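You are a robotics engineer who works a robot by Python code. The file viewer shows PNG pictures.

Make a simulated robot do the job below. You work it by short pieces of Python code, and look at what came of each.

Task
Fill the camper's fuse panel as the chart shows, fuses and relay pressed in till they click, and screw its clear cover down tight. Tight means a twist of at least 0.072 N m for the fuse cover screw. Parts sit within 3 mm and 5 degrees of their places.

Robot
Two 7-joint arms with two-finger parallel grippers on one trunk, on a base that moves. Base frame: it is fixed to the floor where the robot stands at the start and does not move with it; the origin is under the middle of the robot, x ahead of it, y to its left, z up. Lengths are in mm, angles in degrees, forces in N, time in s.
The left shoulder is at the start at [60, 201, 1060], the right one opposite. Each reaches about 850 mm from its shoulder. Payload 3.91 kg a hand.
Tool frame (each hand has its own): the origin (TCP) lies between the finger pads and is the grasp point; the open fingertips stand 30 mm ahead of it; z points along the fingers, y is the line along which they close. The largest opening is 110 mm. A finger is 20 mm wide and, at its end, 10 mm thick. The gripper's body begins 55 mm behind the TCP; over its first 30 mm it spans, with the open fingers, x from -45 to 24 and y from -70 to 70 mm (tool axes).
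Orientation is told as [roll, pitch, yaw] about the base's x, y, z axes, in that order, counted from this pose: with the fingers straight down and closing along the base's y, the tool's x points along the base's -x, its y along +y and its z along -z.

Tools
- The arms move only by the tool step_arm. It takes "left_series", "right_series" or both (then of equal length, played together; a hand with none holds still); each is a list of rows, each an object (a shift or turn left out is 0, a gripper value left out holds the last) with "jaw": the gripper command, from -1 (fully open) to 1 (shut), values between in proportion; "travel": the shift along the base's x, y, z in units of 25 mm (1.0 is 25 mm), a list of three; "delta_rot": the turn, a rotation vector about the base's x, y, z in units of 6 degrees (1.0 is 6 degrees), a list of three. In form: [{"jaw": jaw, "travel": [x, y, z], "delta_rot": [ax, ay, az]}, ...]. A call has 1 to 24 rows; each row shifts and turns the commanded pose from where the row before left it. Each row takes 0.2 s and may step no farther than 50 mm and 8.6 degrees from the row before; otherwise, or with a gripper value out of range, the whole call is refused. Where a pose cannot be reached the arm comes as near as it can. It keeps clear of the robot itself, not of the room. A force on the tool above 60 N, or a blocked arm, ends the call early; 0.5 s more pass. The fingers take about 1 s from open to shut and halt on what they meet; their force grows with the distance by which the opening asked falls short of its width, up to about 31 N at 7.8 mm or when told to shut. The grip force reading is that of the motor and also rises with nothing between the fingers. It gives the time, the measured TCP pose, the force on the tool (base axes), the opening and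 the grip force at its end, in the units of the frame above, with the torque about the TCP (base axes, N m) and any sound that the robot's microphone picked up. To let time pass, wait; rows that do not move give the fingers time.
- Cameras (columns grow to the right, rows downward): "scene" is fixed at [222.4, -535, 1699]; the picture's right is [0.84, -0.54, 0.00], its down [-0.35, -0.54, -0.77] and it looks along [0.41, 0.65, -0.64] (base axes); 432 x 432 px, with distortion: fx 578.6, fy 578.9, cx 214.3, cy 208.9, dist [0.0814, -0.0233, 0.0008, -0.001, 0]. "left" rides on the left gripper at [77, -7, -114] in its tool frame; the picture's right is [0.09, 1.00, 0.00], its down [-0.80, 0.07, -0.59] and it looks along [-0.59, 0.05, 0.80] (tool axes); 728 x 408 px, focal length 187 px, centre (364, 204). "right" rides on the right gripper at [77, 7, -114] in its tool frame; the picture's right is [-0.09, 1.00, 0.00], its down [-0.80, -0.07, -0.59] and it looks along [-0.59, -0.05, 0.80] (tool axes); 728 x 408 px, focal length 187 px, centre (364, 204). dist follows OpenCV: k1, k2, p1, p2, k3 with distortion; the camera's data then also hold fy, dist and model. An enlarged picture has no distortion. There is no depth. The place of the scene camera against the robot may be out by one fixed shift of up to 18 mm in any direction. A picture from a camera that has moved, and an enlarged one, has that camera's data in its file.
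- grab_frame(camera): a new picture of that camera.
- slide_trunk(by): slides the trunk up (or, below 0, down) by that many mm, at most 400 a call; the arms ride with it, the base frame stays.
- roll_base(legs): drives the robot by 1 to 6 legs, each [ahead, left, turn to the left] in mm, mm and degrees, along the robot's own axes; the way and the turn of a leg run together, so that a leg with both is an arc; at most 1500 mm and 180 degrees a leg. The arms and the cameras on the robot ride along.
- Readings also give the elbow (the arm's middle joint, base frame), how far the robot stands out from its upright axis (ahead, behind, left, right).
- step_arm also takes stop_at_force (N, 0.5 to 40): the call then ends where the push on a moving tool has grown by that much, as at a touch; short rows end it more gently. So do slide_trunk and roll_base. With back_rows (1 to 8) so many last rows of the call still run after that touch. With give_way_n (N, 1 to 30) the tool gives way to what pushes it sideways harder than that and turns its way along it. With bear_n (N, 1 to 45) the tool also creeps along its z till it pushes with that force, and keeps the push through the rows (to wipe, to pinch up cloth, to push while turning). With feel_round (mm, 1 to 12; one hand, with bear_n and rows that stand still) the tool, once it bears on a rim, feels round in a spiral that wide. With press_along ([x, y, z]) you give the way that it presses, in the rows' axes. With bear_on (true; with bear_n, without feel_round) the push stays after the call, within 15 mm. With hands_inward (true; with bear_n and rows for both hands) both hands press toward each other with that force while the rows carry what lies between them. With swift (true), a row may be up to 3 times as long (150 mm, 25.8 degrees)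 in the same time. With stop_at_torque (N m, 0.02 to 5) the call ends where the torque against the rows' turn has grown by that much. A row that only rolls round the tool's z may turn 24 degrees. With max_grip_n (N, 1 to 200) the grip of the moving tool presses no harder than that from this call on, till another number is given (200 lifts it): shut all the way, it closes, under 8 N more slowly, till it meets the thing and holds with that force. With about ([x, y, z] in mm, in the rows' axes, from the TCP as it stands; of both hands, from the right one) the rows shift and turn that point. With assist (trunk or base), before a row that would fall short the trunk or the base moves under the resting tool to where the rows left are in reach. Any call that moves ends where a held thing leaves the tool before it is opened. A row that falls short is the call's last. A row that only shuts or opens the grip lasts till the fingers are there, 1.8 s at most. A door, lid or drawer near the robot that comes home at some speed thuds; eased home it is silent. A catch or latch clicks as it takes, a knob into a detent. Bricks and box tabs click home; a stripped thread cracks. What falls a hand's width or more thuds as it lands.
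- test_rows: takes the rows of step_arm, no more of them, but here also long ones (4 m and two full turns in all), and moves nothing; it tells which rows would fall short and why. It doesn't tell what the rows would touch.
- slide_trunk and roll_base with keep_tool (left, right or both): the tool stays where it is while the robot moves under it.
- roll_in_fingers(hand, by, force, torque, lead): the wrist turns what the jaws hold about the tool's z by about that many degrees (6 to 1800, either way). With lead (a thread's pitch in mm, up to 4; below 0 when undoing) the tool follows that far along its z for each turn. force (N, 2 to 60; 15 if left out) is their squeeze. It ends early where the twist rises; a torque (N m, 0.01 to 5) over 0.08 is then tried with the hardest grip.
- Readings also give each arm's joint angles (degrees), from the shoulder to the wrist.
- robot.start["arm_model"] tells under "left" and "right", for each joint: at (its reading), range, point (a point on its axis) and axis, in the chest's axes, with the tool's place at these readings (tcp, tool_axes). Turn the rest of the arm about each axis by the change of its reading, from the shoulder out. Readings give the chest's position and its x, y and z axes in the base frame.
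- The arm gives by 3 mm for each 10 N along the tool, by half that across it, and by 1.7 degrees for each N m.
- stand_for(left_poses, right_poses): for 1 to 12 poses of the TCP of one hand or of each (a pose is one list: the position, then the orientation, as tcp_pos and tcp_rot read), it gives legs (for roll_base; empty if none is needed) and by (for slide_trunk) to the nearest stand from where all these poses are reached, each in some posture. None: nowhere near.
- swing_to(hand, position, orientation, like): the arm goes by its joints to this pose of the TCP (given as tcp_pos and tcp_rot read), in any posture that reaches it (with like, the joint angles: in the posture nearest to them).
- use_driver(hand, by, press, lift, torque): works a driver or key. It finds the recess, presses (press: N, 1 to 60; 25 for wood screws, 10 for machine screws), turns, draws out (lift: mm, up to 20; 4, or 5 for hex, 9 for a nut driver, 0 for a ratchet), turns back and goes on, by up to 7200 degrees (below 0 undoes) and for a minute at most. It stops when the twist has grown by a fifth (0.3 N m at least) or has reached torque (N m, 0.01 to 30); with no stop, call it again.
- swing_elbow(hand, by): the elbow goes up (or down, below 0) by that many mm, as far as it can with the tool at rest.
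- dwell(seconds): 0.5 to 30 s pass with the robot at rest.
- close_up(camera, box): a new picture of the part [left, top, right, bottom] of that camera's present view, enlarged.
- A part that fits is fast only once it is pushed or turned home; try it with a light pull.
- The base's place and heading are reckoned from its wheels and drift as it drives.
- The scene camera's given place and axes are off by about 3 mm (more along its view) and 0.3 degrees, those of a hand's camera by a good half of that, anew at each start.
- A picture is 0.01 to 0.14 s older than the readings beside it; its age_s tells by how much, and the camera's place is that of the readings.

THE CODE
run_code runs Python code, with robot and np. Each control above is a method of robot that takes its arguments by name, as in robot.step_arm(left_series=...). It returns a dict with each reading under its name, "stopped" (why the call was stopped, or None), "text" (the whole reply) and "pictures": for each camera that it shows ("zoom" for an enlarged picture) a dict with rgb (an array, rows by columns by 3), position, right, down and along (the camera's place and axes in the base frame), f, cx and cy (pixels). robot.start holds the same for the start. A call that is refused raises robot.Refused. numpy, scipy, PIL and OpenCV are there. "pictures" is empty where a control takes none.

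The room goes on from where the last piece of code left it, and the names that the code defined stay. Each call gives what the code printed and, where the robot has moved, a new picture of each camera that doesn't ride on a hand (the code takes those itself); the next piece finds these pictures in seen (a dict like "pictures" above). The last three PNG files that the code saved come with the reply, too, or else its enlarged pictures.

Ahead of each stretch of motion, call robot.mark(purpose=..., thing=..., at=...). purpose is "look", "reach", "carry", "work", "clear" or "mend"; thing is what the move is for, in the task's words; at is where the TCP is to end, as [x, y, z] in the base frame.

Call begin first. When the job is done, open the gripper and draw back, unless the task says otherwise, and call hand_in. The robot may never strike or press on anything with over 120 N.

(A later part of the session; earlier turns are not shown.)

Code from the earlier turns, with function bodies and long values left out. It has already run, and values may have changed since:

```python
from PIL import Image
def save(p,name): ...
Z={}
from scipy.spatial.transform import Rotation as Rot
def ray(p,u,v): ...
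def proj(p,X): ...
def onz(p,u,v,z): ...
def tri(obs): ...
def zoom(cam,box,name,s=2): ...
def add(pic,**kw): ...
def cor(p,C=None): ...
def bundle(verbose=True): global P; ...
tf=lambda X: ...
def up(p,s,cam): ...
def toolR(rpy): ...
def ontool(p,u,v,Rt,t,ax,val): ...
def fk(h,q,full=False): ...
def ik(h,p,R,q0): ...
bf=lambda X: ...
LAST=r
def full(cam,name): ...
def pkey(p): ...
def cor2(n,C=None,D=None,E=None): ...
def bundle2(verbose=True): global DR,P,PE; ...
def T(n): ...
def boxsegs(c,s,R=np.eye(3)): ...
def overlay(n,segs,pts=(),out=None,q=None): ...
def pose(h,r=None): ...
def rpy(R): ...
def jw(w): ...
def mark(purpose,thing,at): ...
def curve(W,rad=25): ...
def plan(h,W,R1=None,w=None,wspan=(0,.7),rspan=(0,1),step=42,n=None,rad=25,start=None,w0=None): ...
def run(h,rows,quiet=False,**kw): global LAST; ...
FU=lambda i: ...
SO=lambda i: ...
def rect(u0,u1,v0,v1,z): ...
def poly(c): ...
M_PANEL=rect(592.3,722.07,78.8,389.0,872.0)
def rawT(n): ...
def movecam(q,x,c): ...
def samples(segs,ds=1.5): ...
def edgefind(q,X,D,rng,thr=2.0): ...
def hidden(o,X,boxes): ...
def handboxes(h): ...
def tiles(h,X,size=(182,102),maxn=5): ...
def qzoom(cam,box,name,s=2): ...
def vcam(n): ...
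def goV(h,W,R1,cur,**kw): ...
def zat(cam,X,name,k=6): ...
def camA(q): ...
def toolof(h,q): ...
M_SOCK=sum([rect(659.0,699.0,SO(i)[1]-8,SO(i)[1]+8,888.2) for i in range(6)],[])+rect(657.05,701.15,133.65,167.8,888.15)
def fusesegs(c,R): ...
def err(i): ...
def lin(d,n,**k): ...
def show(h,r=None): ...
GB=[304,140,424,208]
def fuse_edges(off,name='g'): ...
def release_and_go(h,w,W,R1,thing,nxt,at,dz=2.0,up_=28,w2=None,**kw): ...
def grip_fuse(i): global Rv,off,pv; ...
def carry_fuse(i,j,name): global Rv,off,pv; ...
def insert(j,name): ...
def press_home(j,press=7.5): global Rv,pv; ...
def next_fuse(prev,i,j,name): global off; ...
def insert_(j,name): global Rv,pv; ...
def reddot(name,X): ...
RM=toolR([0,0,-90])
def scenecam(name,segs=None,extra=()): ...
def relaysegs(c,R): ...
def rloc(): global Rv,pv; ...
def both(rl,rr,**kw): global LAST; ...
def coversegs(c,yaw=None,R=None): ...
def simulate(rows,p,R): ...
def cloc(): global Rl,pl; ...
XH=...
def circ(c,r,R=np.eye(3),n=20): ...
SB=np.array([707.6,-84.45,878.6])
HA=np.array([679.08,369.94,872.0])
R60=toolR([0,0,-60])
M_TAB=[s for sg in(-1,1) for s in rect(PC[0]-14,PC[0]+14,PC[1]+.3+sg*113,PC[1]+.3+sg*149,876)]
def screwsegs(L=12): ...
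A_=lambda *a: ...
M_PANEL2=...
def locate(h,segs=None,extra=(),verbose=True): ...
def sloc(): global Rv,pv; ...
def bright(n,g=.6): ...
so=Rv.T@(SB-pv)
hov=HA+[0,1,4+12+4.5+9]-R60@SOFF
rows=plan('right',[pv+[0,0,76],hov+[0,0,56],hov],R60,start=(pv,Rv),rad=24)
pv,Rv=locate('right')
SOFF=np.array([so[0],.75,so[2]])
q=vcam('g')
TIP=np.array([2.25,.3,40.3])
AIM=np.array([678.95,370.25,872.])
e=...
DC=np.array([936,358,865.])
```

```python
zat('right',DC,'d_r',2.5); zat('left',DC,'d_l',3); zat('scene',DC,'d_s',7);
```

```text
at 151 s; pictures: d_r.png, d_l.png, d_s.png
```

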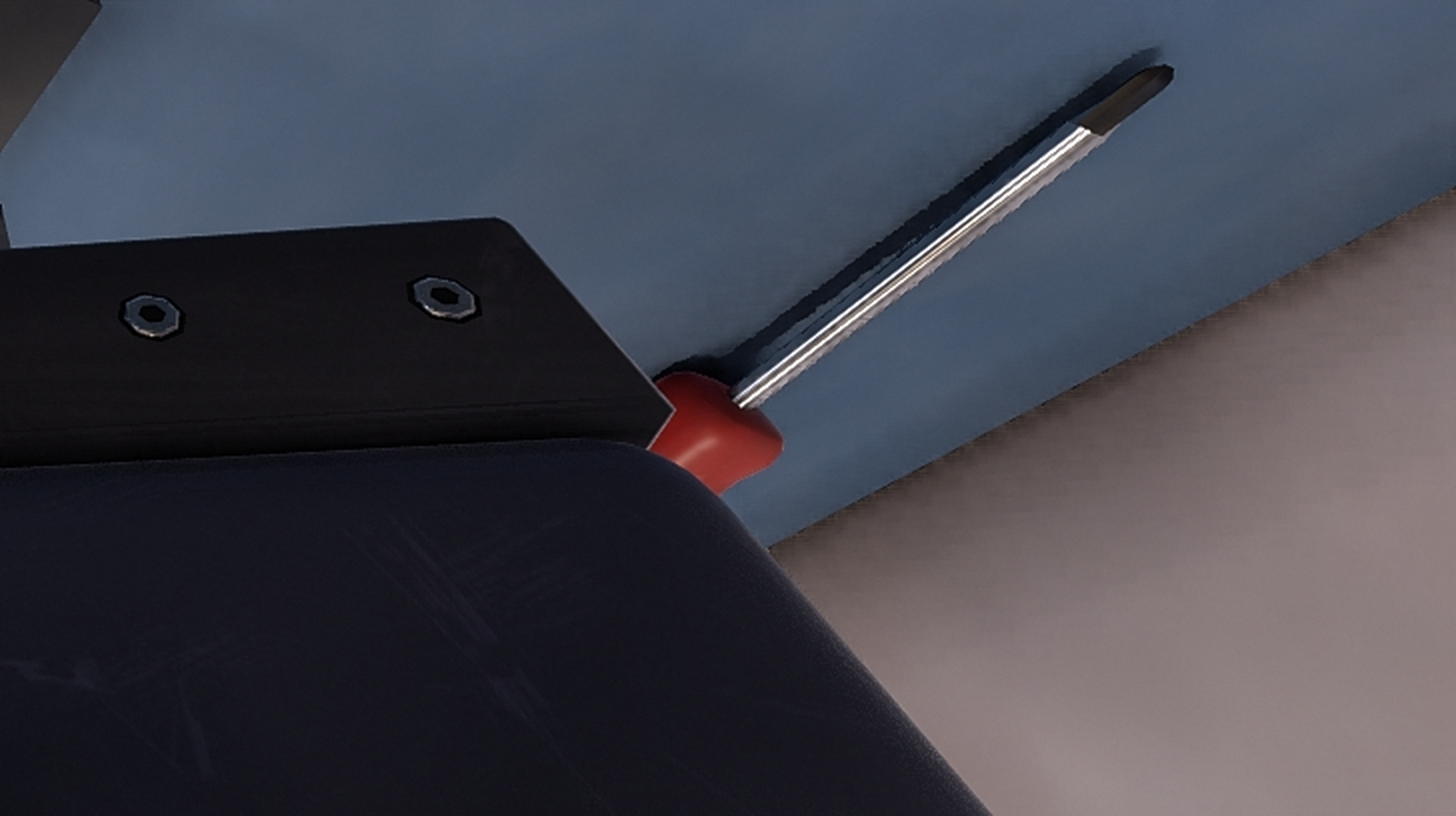

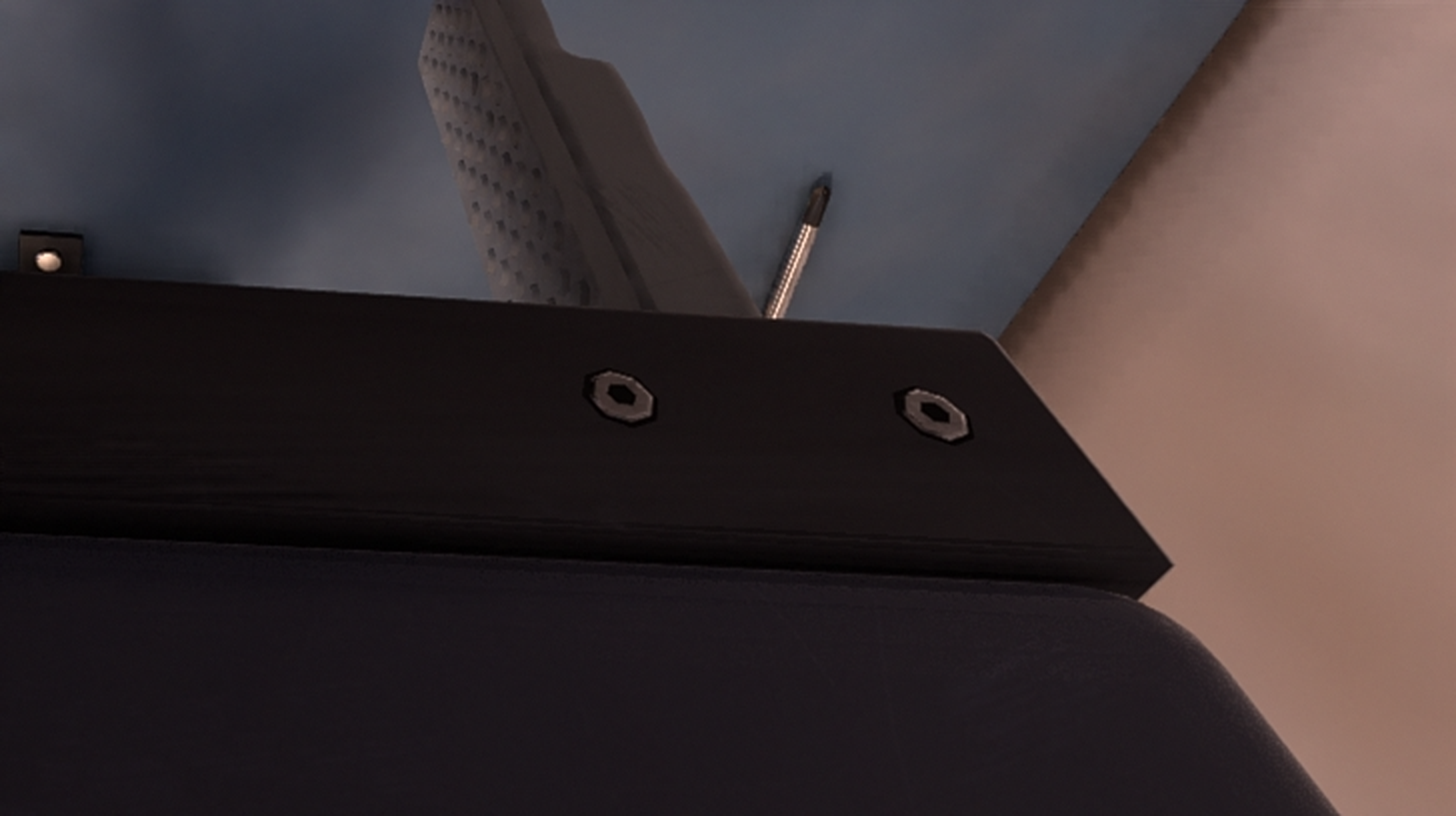

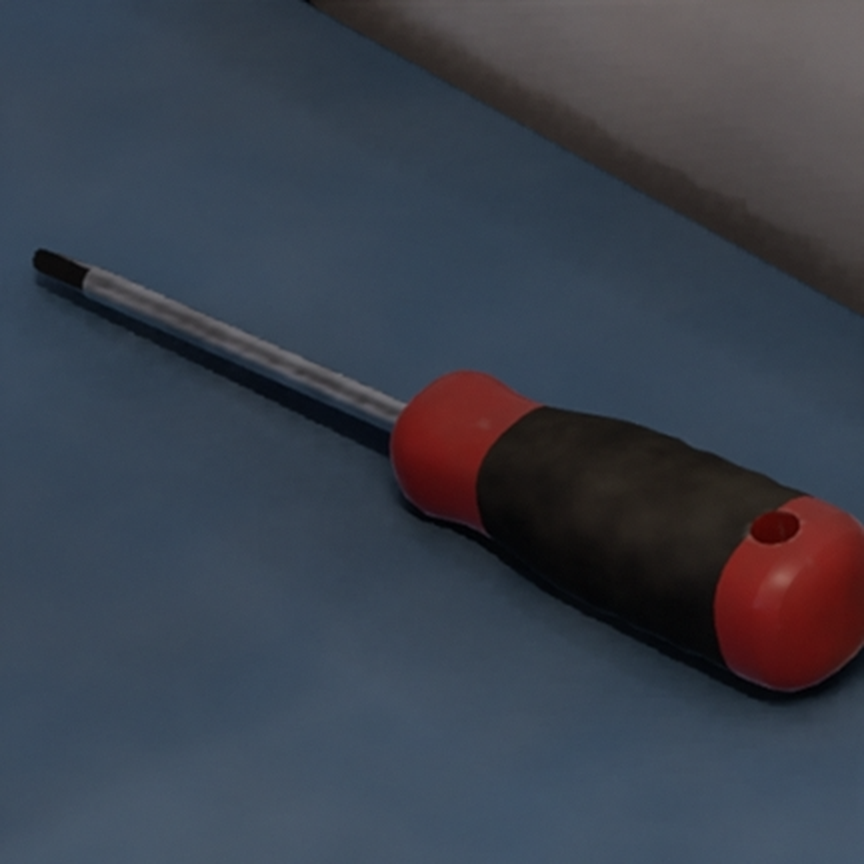

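```python
dr,ds,d0,rd=vcam('d_r'),T('d_s'),T('driver'),T('r_drv')
tipw,e1=tri([(dr,1172,68),(ds,35,257)]); blk,e2=tri([(dr,1087,128),(ds,86,278)]); print(tipw,e1,blk,e2)
hole,e3=tri([(rd,570,507),(ds,775,527)]); print('hole',hole,e3)
def plane(q,a,b):
    o,d1=ray(q,*a); _,d2=ray(q,*b); n=np.cross(d1,d2); return o,n/np.linalg.norm(n)
o1,n1=plane(dr,(1087,128),(745,399)); o2,n2=plane(ds,(86,278),(398,415))
ax=np.cross(n1,n2); ax/=np.linalg.norm(ax); ax*=np.sign(ax[1]); print(ax)
def along(q,uv,p0,ax):
    o,d=ray(q,*uv); A=np.stack([ax,-d],1); t=np.linalg.lstsq(A,o-p0,rcond=None)[0]; return round(-t[0],1),round(float(np.linalg.norm(p0+t[0]*ax-o-t[1]*d)),1)
print('shaft end',along(dr,(742,401),tipw,ax))
for uv in[(437,357),(495,385),(560,394),(620,418),(700,453),(755,510),(745,565),(690,605),(640,590),(540,545),(455,484),(410,472),(378,420)]: print(uv,along(d0,uv,tipw,ax))
print('hole',(tipw-hole)@ax, hole-(tipw-ax*((tipw-hole)@ax)))
print([ (s,tipw-s*ax) for s in(100,130,160,210)])
a=Z['driver']['rgb'][330:630,360:780]; b=Z['r_drv']['rgb'][270:570,310:1060]
im=np.hstack([a,b]); im=(255*(im/255.)**.5).astype('uint8'); Image.fromarray(im).resize((1560,400),Image.LANCZOS).save('x.png')
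```

```text
[929.63 463.07 857.54] [0.47, 0.47] [929.37 447.74 859.24] [0.2, 0.2]
hole [939.94 271.25 884.88] [0.07, 0.07]
[-0.04  0.99 -0.09]
shaft end (np.float64(100.6), 0.5)
(437, 357) (np.float64(110.4), 12.3)
(495, 385) (np.float64(130.1), 11.7)
(560, 394) (np.float64(149.2), 15.7)
(620, 418) (np.float64(168.4), 16.1)
(700, 453) (np.float64(193.8), 15.9)
(755, 510) (np.float64(214.6), 9.0)
(745, 565) (np.float64(218.2), 3.2)
(690, 605) (np.float64(208.6), 16.4)
(640, 590) (np.float64(193.8), 18.0)
(540, 545) (np.float64(161.7), 18.0)
(455, 484) (np.float64(130.9), 13.2)
(410, 472) (np.float64(116.8), 14.9)
(378, 420) (np.float64(101.2), 6.8)
hole 193.8037721329705 [2.17 0.95 9.11]
[(100, array([933.83, 363.6 , 866.95])), (130, array([935.1 , 333.76, 869.77])), (160, array([936.36, 303.92, 872.59])), (210, array([938.46, 254.19, 877.3 ]))]
at 151 s; pictures: x.png
```

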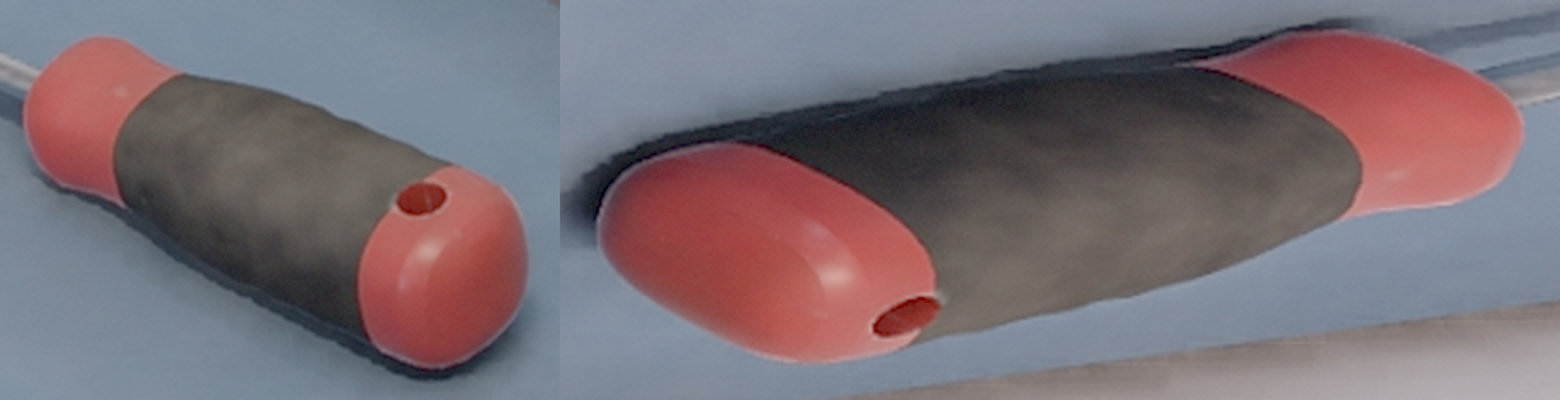

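```python
DT=np.array([929.4,463,857.]); DA=np.array([.0575,-.9966,.059]); DA/=np.linalg.norm(DA)
RD=toolR([0,0,-86.7]); gL=DT+122*DA; gL[2]=886.5; print(gL)
pl,Rl=pose('left'); pl=pl+[-3.8,-1.6,0]; Rl=Rot.from_rotvec(np.radians([.15,-.6,-.2])).as_matrix()@Rl
HO=np.array([690,120,960.])   # driver tip at the hand-over
wait=HO+[0,0,262]
rr=plan('right',[pv+[0,0,110],wait],RM,start=(pv,Rv),w=46,wspan=(.4,.9),rspan=(.35,.95),rad=40,n=18)
rl=plan('left',[gL+[0,0,110],gL+[0,0,45]],RD,start=(pl,Rl),w=48,n=17,rad=40)
rl=[{}]*6+rl; rr=rr+[{}]*5
print(robot.test_rows(left_series=rl,right_series=rr)['text'])
def longrow(p0,R0,p1,R1): return {'travel':[float(x) for x in bf(p1-p0)/25],'delta_rot':[float(x) for x in bf(np.degrees(Rot.from_matrix(R1@R0.T).as_rotvec()))/6]}
RH=toolR([0,-86.6,-90]); print(RH)
pH=HO+[0,22,122]
print(robot.test_rows(left_series=[longrow(pl,Rl,gL+[0,0,45],RD),longrow(gL+[0,0,45],RD,gL,RD),longrow(gL,RD,gL+[0,0,60],RD),longrow(gL+[0,0,60],RD,pH,RH),{}],
  right_series=[longrow(pv,Rv,wait,RM),{},{},{},longrow(wait,RM,HO+[0,0,173],RM)])['text'])
```

```text
[936.42 341.41 886.5 ]
every row is in reach
[[ 0.    1.    0.  ]
 [ 0.06  0.   -1.  ]
 [-1.    0.   -0.06]]
every row is in reach
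at 151 s; pictures: scene
```

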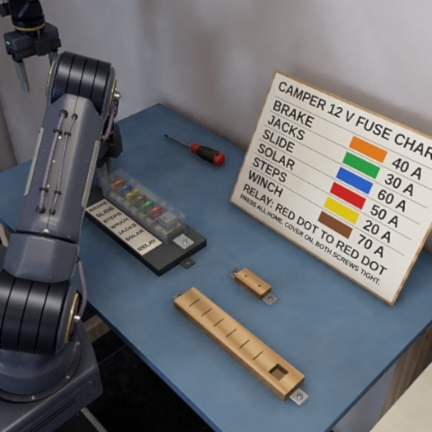

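```python
mark('clear','fuse cover screw',wait)
run('right',[{'jaw':jw(13.5)}],quiet=True)
rr=plan('right',[pv+[0,0,110],wait],RM,start=(pv,Rv),w=46,wspan=(.4,.9),rspan=(.3,.95),rad=40,n=18)+[{}]*5
mark('reach','screwdriver',gL)
both(rl,rr); print(LAST['left_joint angles'],tf(LAST['left_elbow']),LAST['chest position'])
full('left','lf'); qzoom('left',[243,80,485,216],'g'); save(Z['g'],'g.png'); zat('scene',gL+[0,0,0],'sz',4);
```

```text
t 157.3 left [941.91 340.39 932.  ] [ -0.6    0.   -86.85] F [-0.39 -0.94  0.5 ] M [0.02 0.01 0.01] w 47.6 g 0.1 stop None {}
t 157.3 right [ 693.18  121.56 1220.3 ] [  0.1    0.6  -89.95] F [ 0.8  -0.06 -0.4 ] M [0.03 0.03 0.  ] w 44.8 g 0.1 stop None {}
[-5.1, 77.1, 13.4, 16.8, -32.7, 90.3, -77.4] [ 634.99  398.22 1140.4 ] [205.1, 237.1, 1057.5]
at 157 s; pictures: scene, lf.png, g.png, sz.png
```

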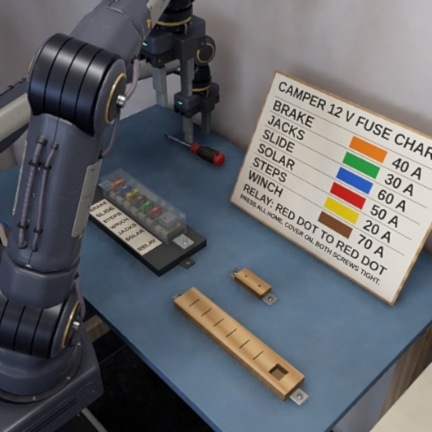

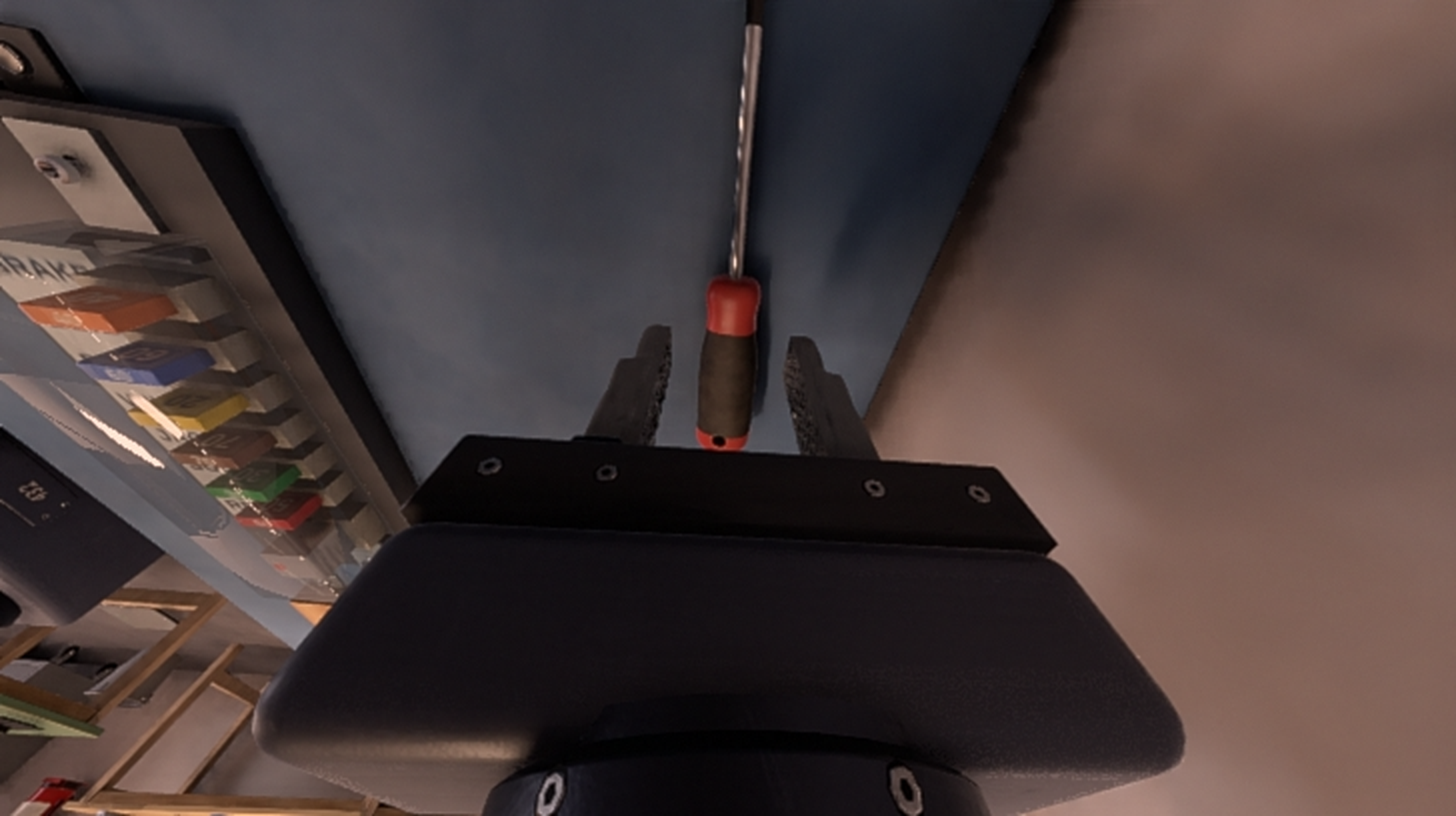

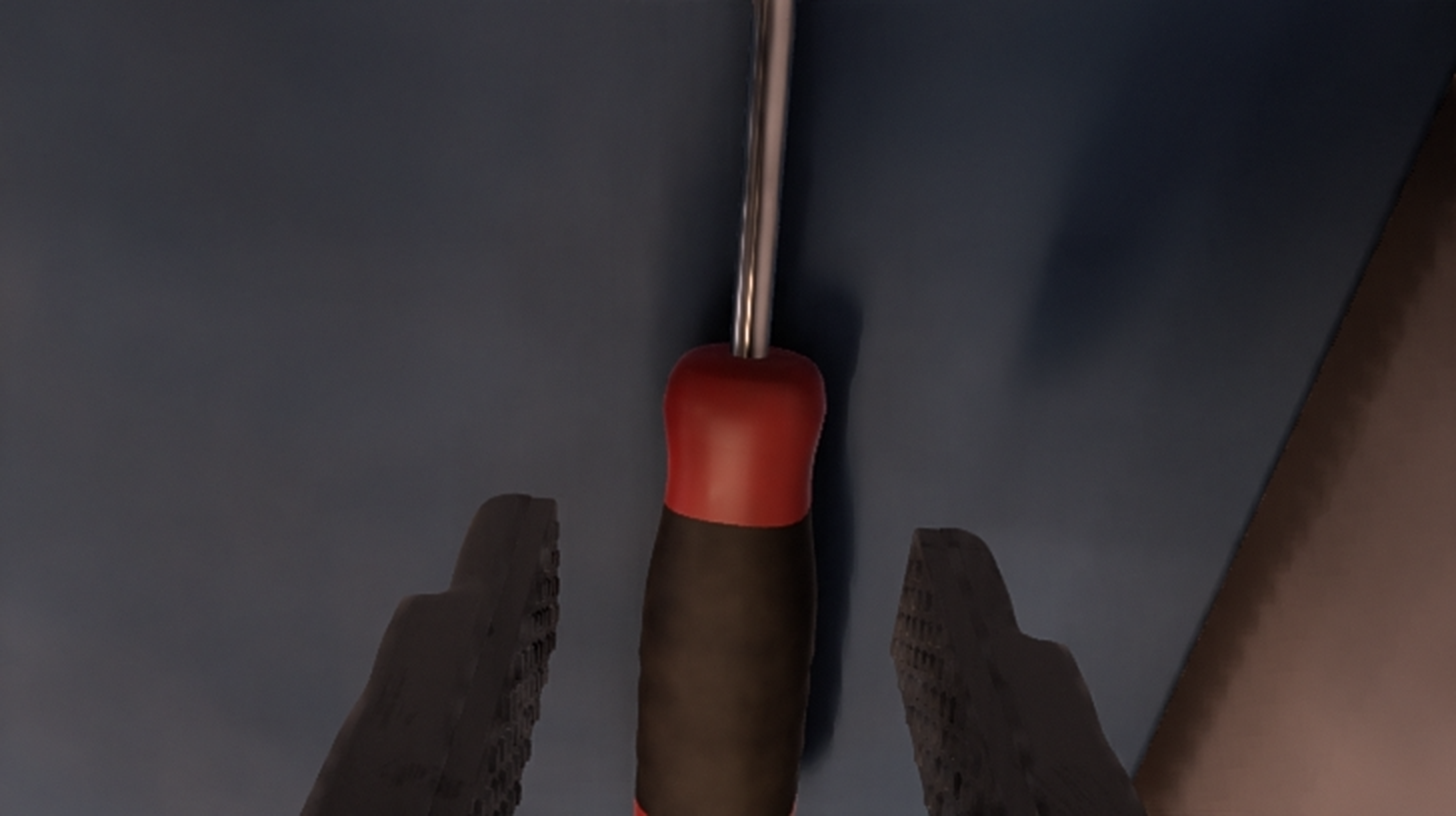

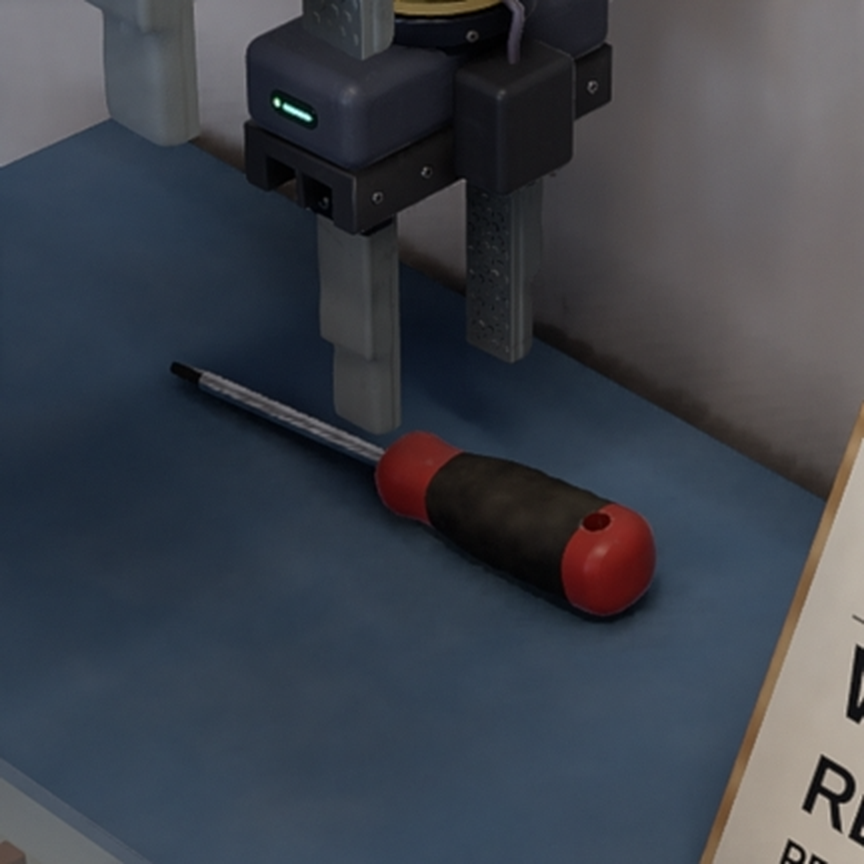

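```python
XH['left'].append(np.array([-4,-1.5,.7,.1,-.35,-.1]))
pl,Rl=locate('left',M_PANEL+M_SOCK)
q=vcam('g'); lf=vcam('lf'); qs=T('sz')
print('shaft',onz(lf,754,25,858.5),onz(q,775,2,860),onz(q,751,352,863.5),'neck',onz(q,738,510,865),'rear',onz(q,716,805,868.4))
print('widths',[np.linalg.norm(onz(q,*a,z)-onz(q,*b,z)) for a,b,z in[((665,392),(826,405),864),((667,490),(810,502),865),((644,600),(816,615),867),((635,798),(798,812),868.4)]])
print('tri',tri([(lf,754,25),(ds,86,278)]),tri([(lf,719,440),(ds,775,527)]),tri([(q,751,352),(dr,742,401)]))
print('finger by scene',ontool(qs,513,363,Rl,pl,1,25.5),ontool(qs,467,344,Rl,pl,1,25.5))
zat('left',HA+[0,0,8],'x',5);
```

```text
vis left d [-2.13 -0.67 -0.68  0.09  0.45 -0.14] -> [939.04 339.33 929.66] [ -0.76   0.04 -87.1 ] n 525 / 527 med 0.17
shaft [931.79 447.73 858.5 ] [934.81 407.77 860.  ] [938.56 361.33 863.5 ] neck [940.33 334.84 865.  ] rear [945.02 271.77 868.4 ]
widths [np.float64(26.358200619244684), np.float64(24.572687075463957), np.float64(31.20571941036608), np.float64(33.311751943757194)]
tri (array([931.11, 448.4 , 858.32]), [0.93, 0.93]) (array([942.23, 273.97, 882.22]), [0.38, 0.38]) (array([938.54, 361.56, 863.95]), [0.08, 0.08])
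finger by scene [-6.11 25.5  27.22] [14.07 25.5  28.97]
at 157 s; pictures: x.png
```

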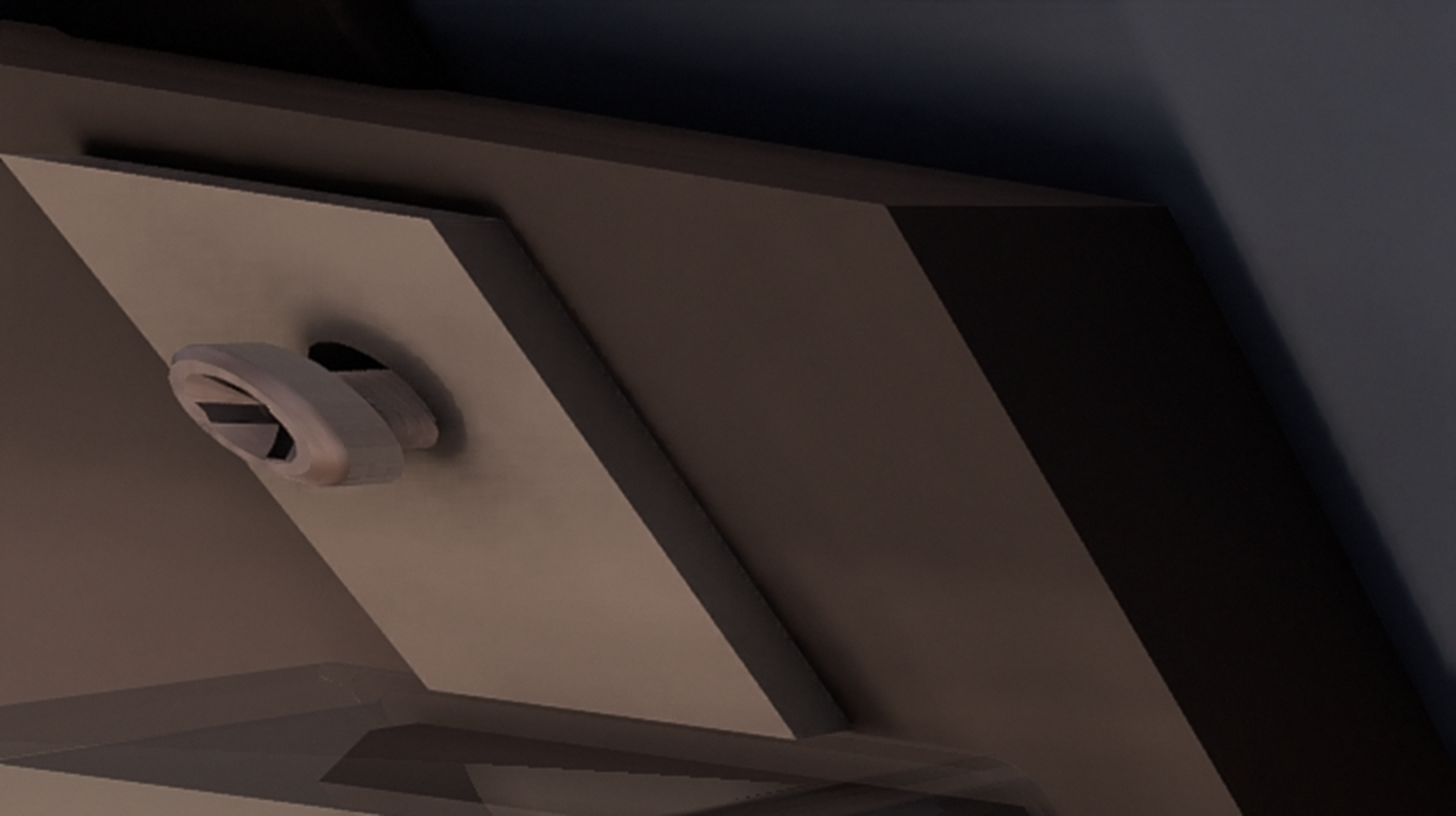

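```python
R1=Rot.from_euler('z',1.3,degrees=True).as_matrix()@Rl
run('left',plan('left',[pl+[.6,2,-44.5]],R1,start=(pl,Rl),n=5))
assert abs(LAST['left_wrist_force'][2])<3
run('left',[{'jaw':1.0}])
qzoom('left',[243,0,485,136],'g1'); save(Z['g1'],'g1.png'); qzoom('left',[243,100,485,236],'g'); save(Z['g'],'g.png'); zat('scene',gL+[0,0,-10],'sz',4);
```

```text
t 159.3 left [940.44 345.27 887.1 ] [ -0.7   -0.2  -85.55] F [-0.65  0.33 -0.2 ] M [ 0.02 -0.01 -0.01] w 47.6 g 0.0 stop None {}
t 160.3 left [940.27 344.9  887.2 ] [ -0.8   -0.3  -85.05] F [ 0.51  1.02 -0.1 ] M [0.05 0.02 0.04] w 26.5 g 31.2 stop None {'left_mean force': [-0.16, 0.02, -0.05], 'right_mean force': [-0.38, 0.34, 0.2]}
at 160 s; pictures: scene, g1.png, g.png, sz.png
```

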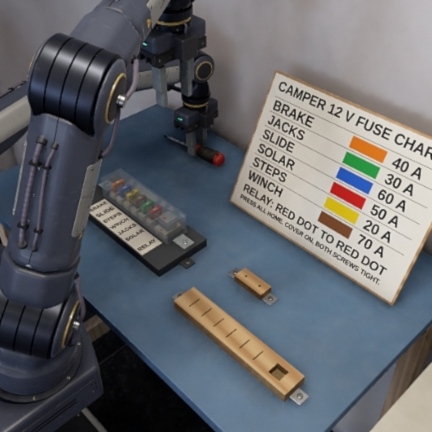

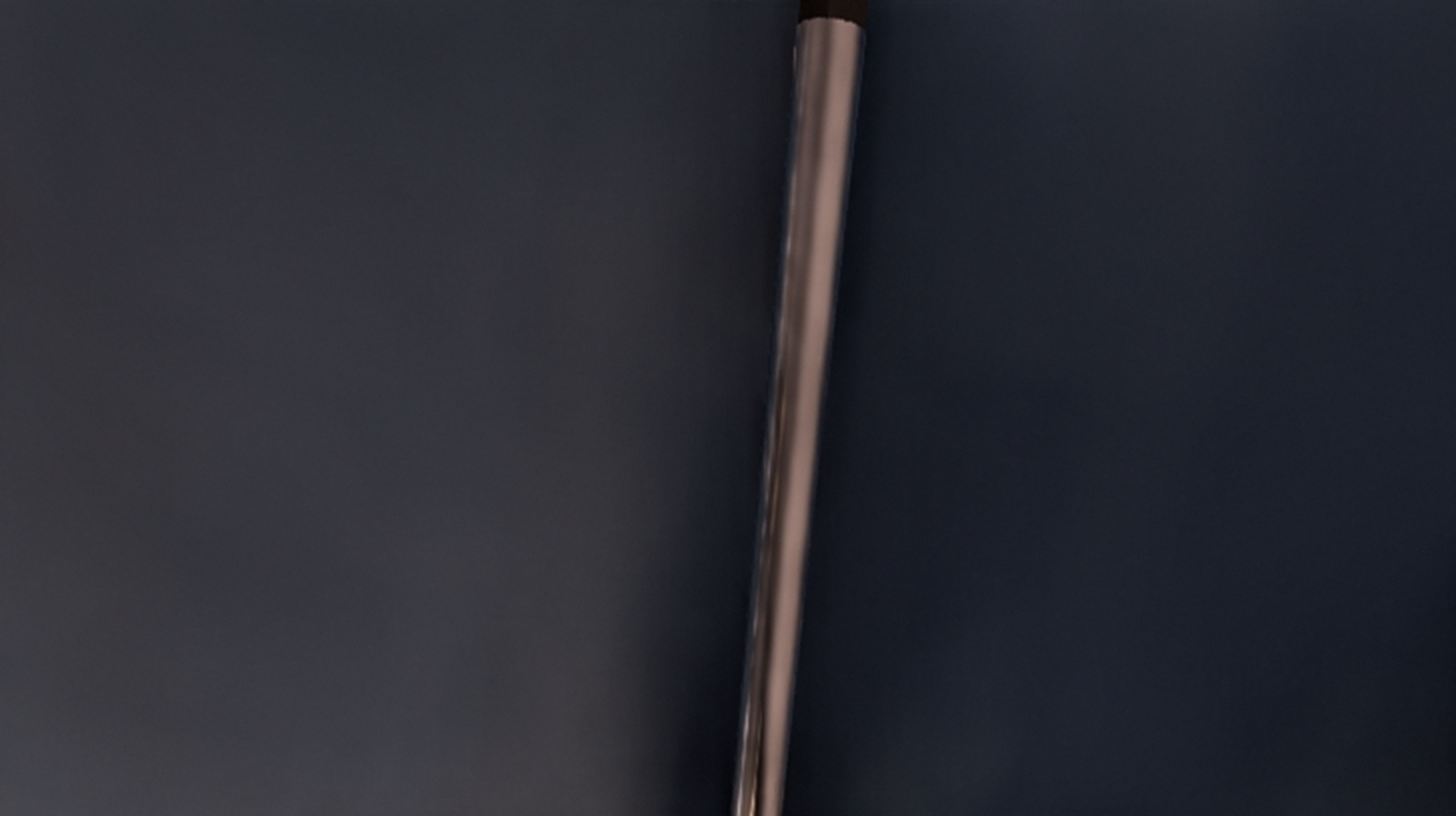

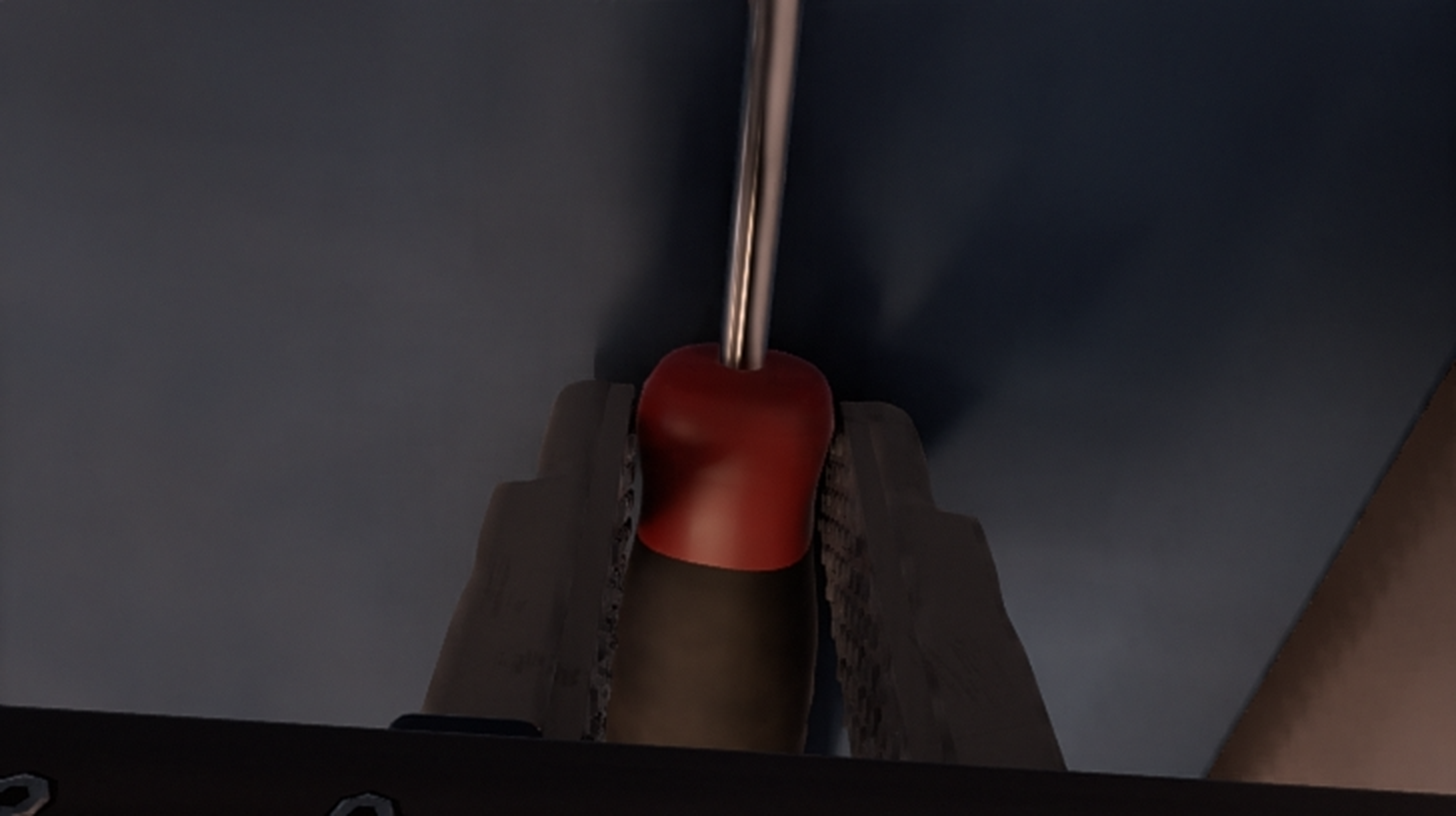

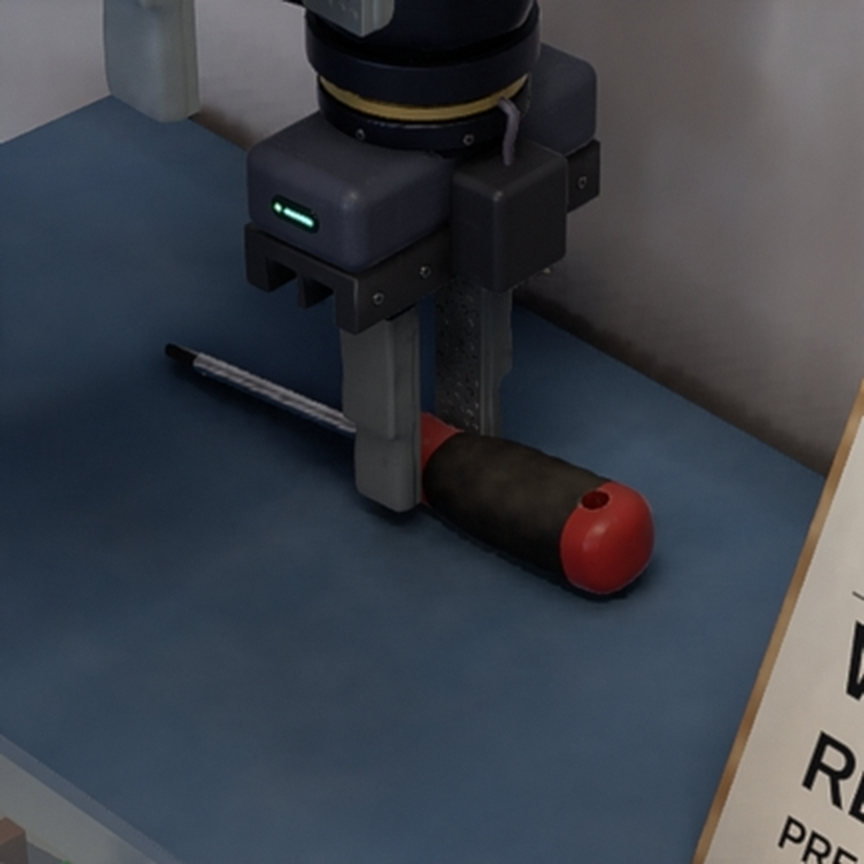

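```python
PICK=dict(LAST)
def intool(name):
    q=rawT(name); h=Z[name]['cam']; p,R=toolof(h,q); q=dict(q)
    q['position']=R.T@(q['position']-p)
    for k in('right','down','along'): q[k]=R.T@q[k]
    q['_f']=q['rgb'].astype(np.float32); return q
a=onz(intool('g1'),831,17,886.8-861.3); b=onz(intool('g'),742,360,886.8-863.7); print(a,b)
print('shaft d',np.linalg.norm(onz(intool('g1'),796,25,28.5)-onz(intool('g1'),865,32,28.5)))
Z['Lg1']=Z['g1']; Z['Lg']=Z['g']
LTIP=np.array([b[0]+100.5,.8,29.3]); print(LTIP)
pl,Rl=pose('left')
RH=toolR([0,-86.6,-90]); pH=HO-RH@LTIP+[3,0,0]; print(pH)
rows=plan('left',[pl+[0,0,150],pH],RH,rad=70,rspan=(.18,.92),n=21)
for p,R in simulate(rows,pl,Rl): print(p,'tip',p+R@LTIP,'butt',p+R@[-92,0,17],'cam',p+R@[102,0,-114])
print(robot.test_rows(left_series=rows)['text'])
```

```text
[104.73  -0.48  25.5 ] [18.69  0.03 23.1 ]
shaft d 6.182705798153734
[119.19   0.8   29.3 ]
[ 692.2   142.18 1080.72]
[940.27 344.9  890.12] tip [930.38 463.53 860.18] butt [947.97 253.13 873.6 ] cam [ 933.    447.25 1003.57]
[940.27 344.9  898.48] tip [930.38 463.53 868.55] butt [947.97 253.13 881.97] cam [ 933.    447.25 1011.94]
[940.27 344.9  911.73] tip [930.38 463.53 881.8 ] butt [947.97 253.13 895.21] cam [ 933.    447.25 1025.18]
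[940.27 344.9  929.28] tip [930.45 463.19 898.03] butt [947.94 252.95 913.79] cam [ 932.98  448.51 1041.59]
[940.27 344.9  950.56] tip [930.84 461.08 912.11] butt [947.76 252.16 940.74] cam [ 932.9   455.19 1056.3 ]
[939.83 344.54 974.97] tip [930.91 457.45 927.67] butt [947.07 251.3  972.33] cam [ 932.41  462.65 1071.9 ]
[ 932.84  338.84 1000.15] tip [924.56 447.05 942.83] butt [ 939.75  245.71 1005.96] cam [ 925.44  465.23 1086.  ]
[ 917.29  326.13 1020.81] tip [909.75 428.03 952.8 ] butt [ 923.78  234.04 1036.03] cam [ 910.    460.57 1093.42]
[ 896.72  309.32 1035.55] tip [890.   403.18 956.75] butt [ 902.7   219.43 1060.8 ] cam [ 889.66  450.93 1092.96]
[ 873.79  290.57 1045.67] tip [867.97 374.73 956.51] butt [ 879.19  204.19 1081.18] cam [ 867.09  437.9  1086.28]
[ 849.9   271.05 1052.52] tip [845.02 343.99 953.92] butt [ 854.67  189.5  1098.11] cam [ 843.71  422.21 1075.21]
[ 825.93  251.47 1057.26] tip [821.99 312.   950.55] butt [ 830.02  175.99 1112.39] cam [ 820.38  404.28 1061.52]
[ 802.56  232.37 1061.36] tip [799.55 279.72 948.16] butt [ 805.95  164.   1125.14] cam [ 797.75  384.61 1047.29]
[ 780.29  214.17 1065.27] tip [778.14 248.07 947.32] butt [ 782.98  153.66 1136.57] cam [ 776.31  363.77 1033.59]
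[ 759.56  197.23 1068.9 ] tip [758.2  217.93 947.93] butt [ 761.59  144.94 1146.46] cam [ 756.44  342.44 1020.9 ]
[ 740.81  181.91 1072.19] tip [740.14 190.17 949.73] butt [ 742.24  137.79 1154.68] cam [ 738.54  321.48 1009.62]
[ 724.49  168.56 1075.06] tip [724.39 165.61 952.35] butt [ 725.38  132.16 1161.24] cam [723.02 301.84 999.99]
[ 711.02  157.56 1077.42] tip [711.39 145.01 955.32] butt [ 711.46  128.01 1166.19] cam [710.28 284.56 992.15]
[ 700.86  149.26 1079.2 ] tip [701.57 129.06 958.13] butt [ 700.95  125.34 1169.65] cam [700.7  270.65 986.12]
[ 694.44  144.01 1080.33] tip [695.24 121.83 959.61] butt [ 694.44  121.58 1171.16] cam [694.44 263.86 985.27]
[ 692.2   142.18 1080.72] tip [693. 120. 960.] butt [ 692.2   119.75 1171.55] cam [692.2  262.03 985.66]
every row is in reach
at 160 s; pictures: scene
```

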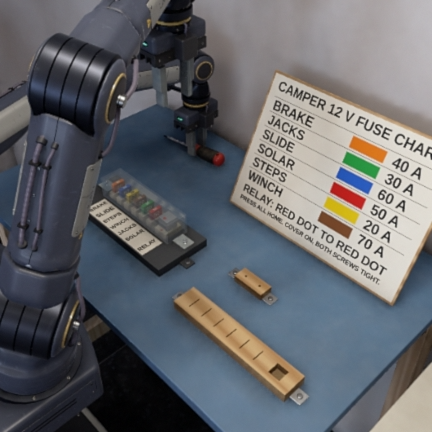

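```python
mark('carry','screwdriver',pH)
run('left',rows); print(LAST['left_joint angles'],tf(LAST['left_elbow'])); show('right')
full('right','rf'); full('left','lf'); zat('scene',HO+[0,0,125],'sz',2.6);
```

```text
t 165.4 left [ 691.94  142.82 1079.1 ] [ -0.5  -86.5  -89.55] F [-0.43 -0.12  0.1 ] M [0.02 0.01 0.03] w 26.6 g 31.0 stop None {}
[37.7, 64.0, 69.7, 106.4, 17.9, 28.2, -99.4] [ 543.2   617.78 1132.  ]
t 165.4 right [ 693.28  122.05 1220.3 ] [  0.1    0.5  -89.95] F [-0.06  0.22  0.1 ] M [ 0.01  0.02 -0.01] w 44.8 g 0.1 stop None {}
at 165 s; pictures: scene, rf.png, lf.png, sz.png
```

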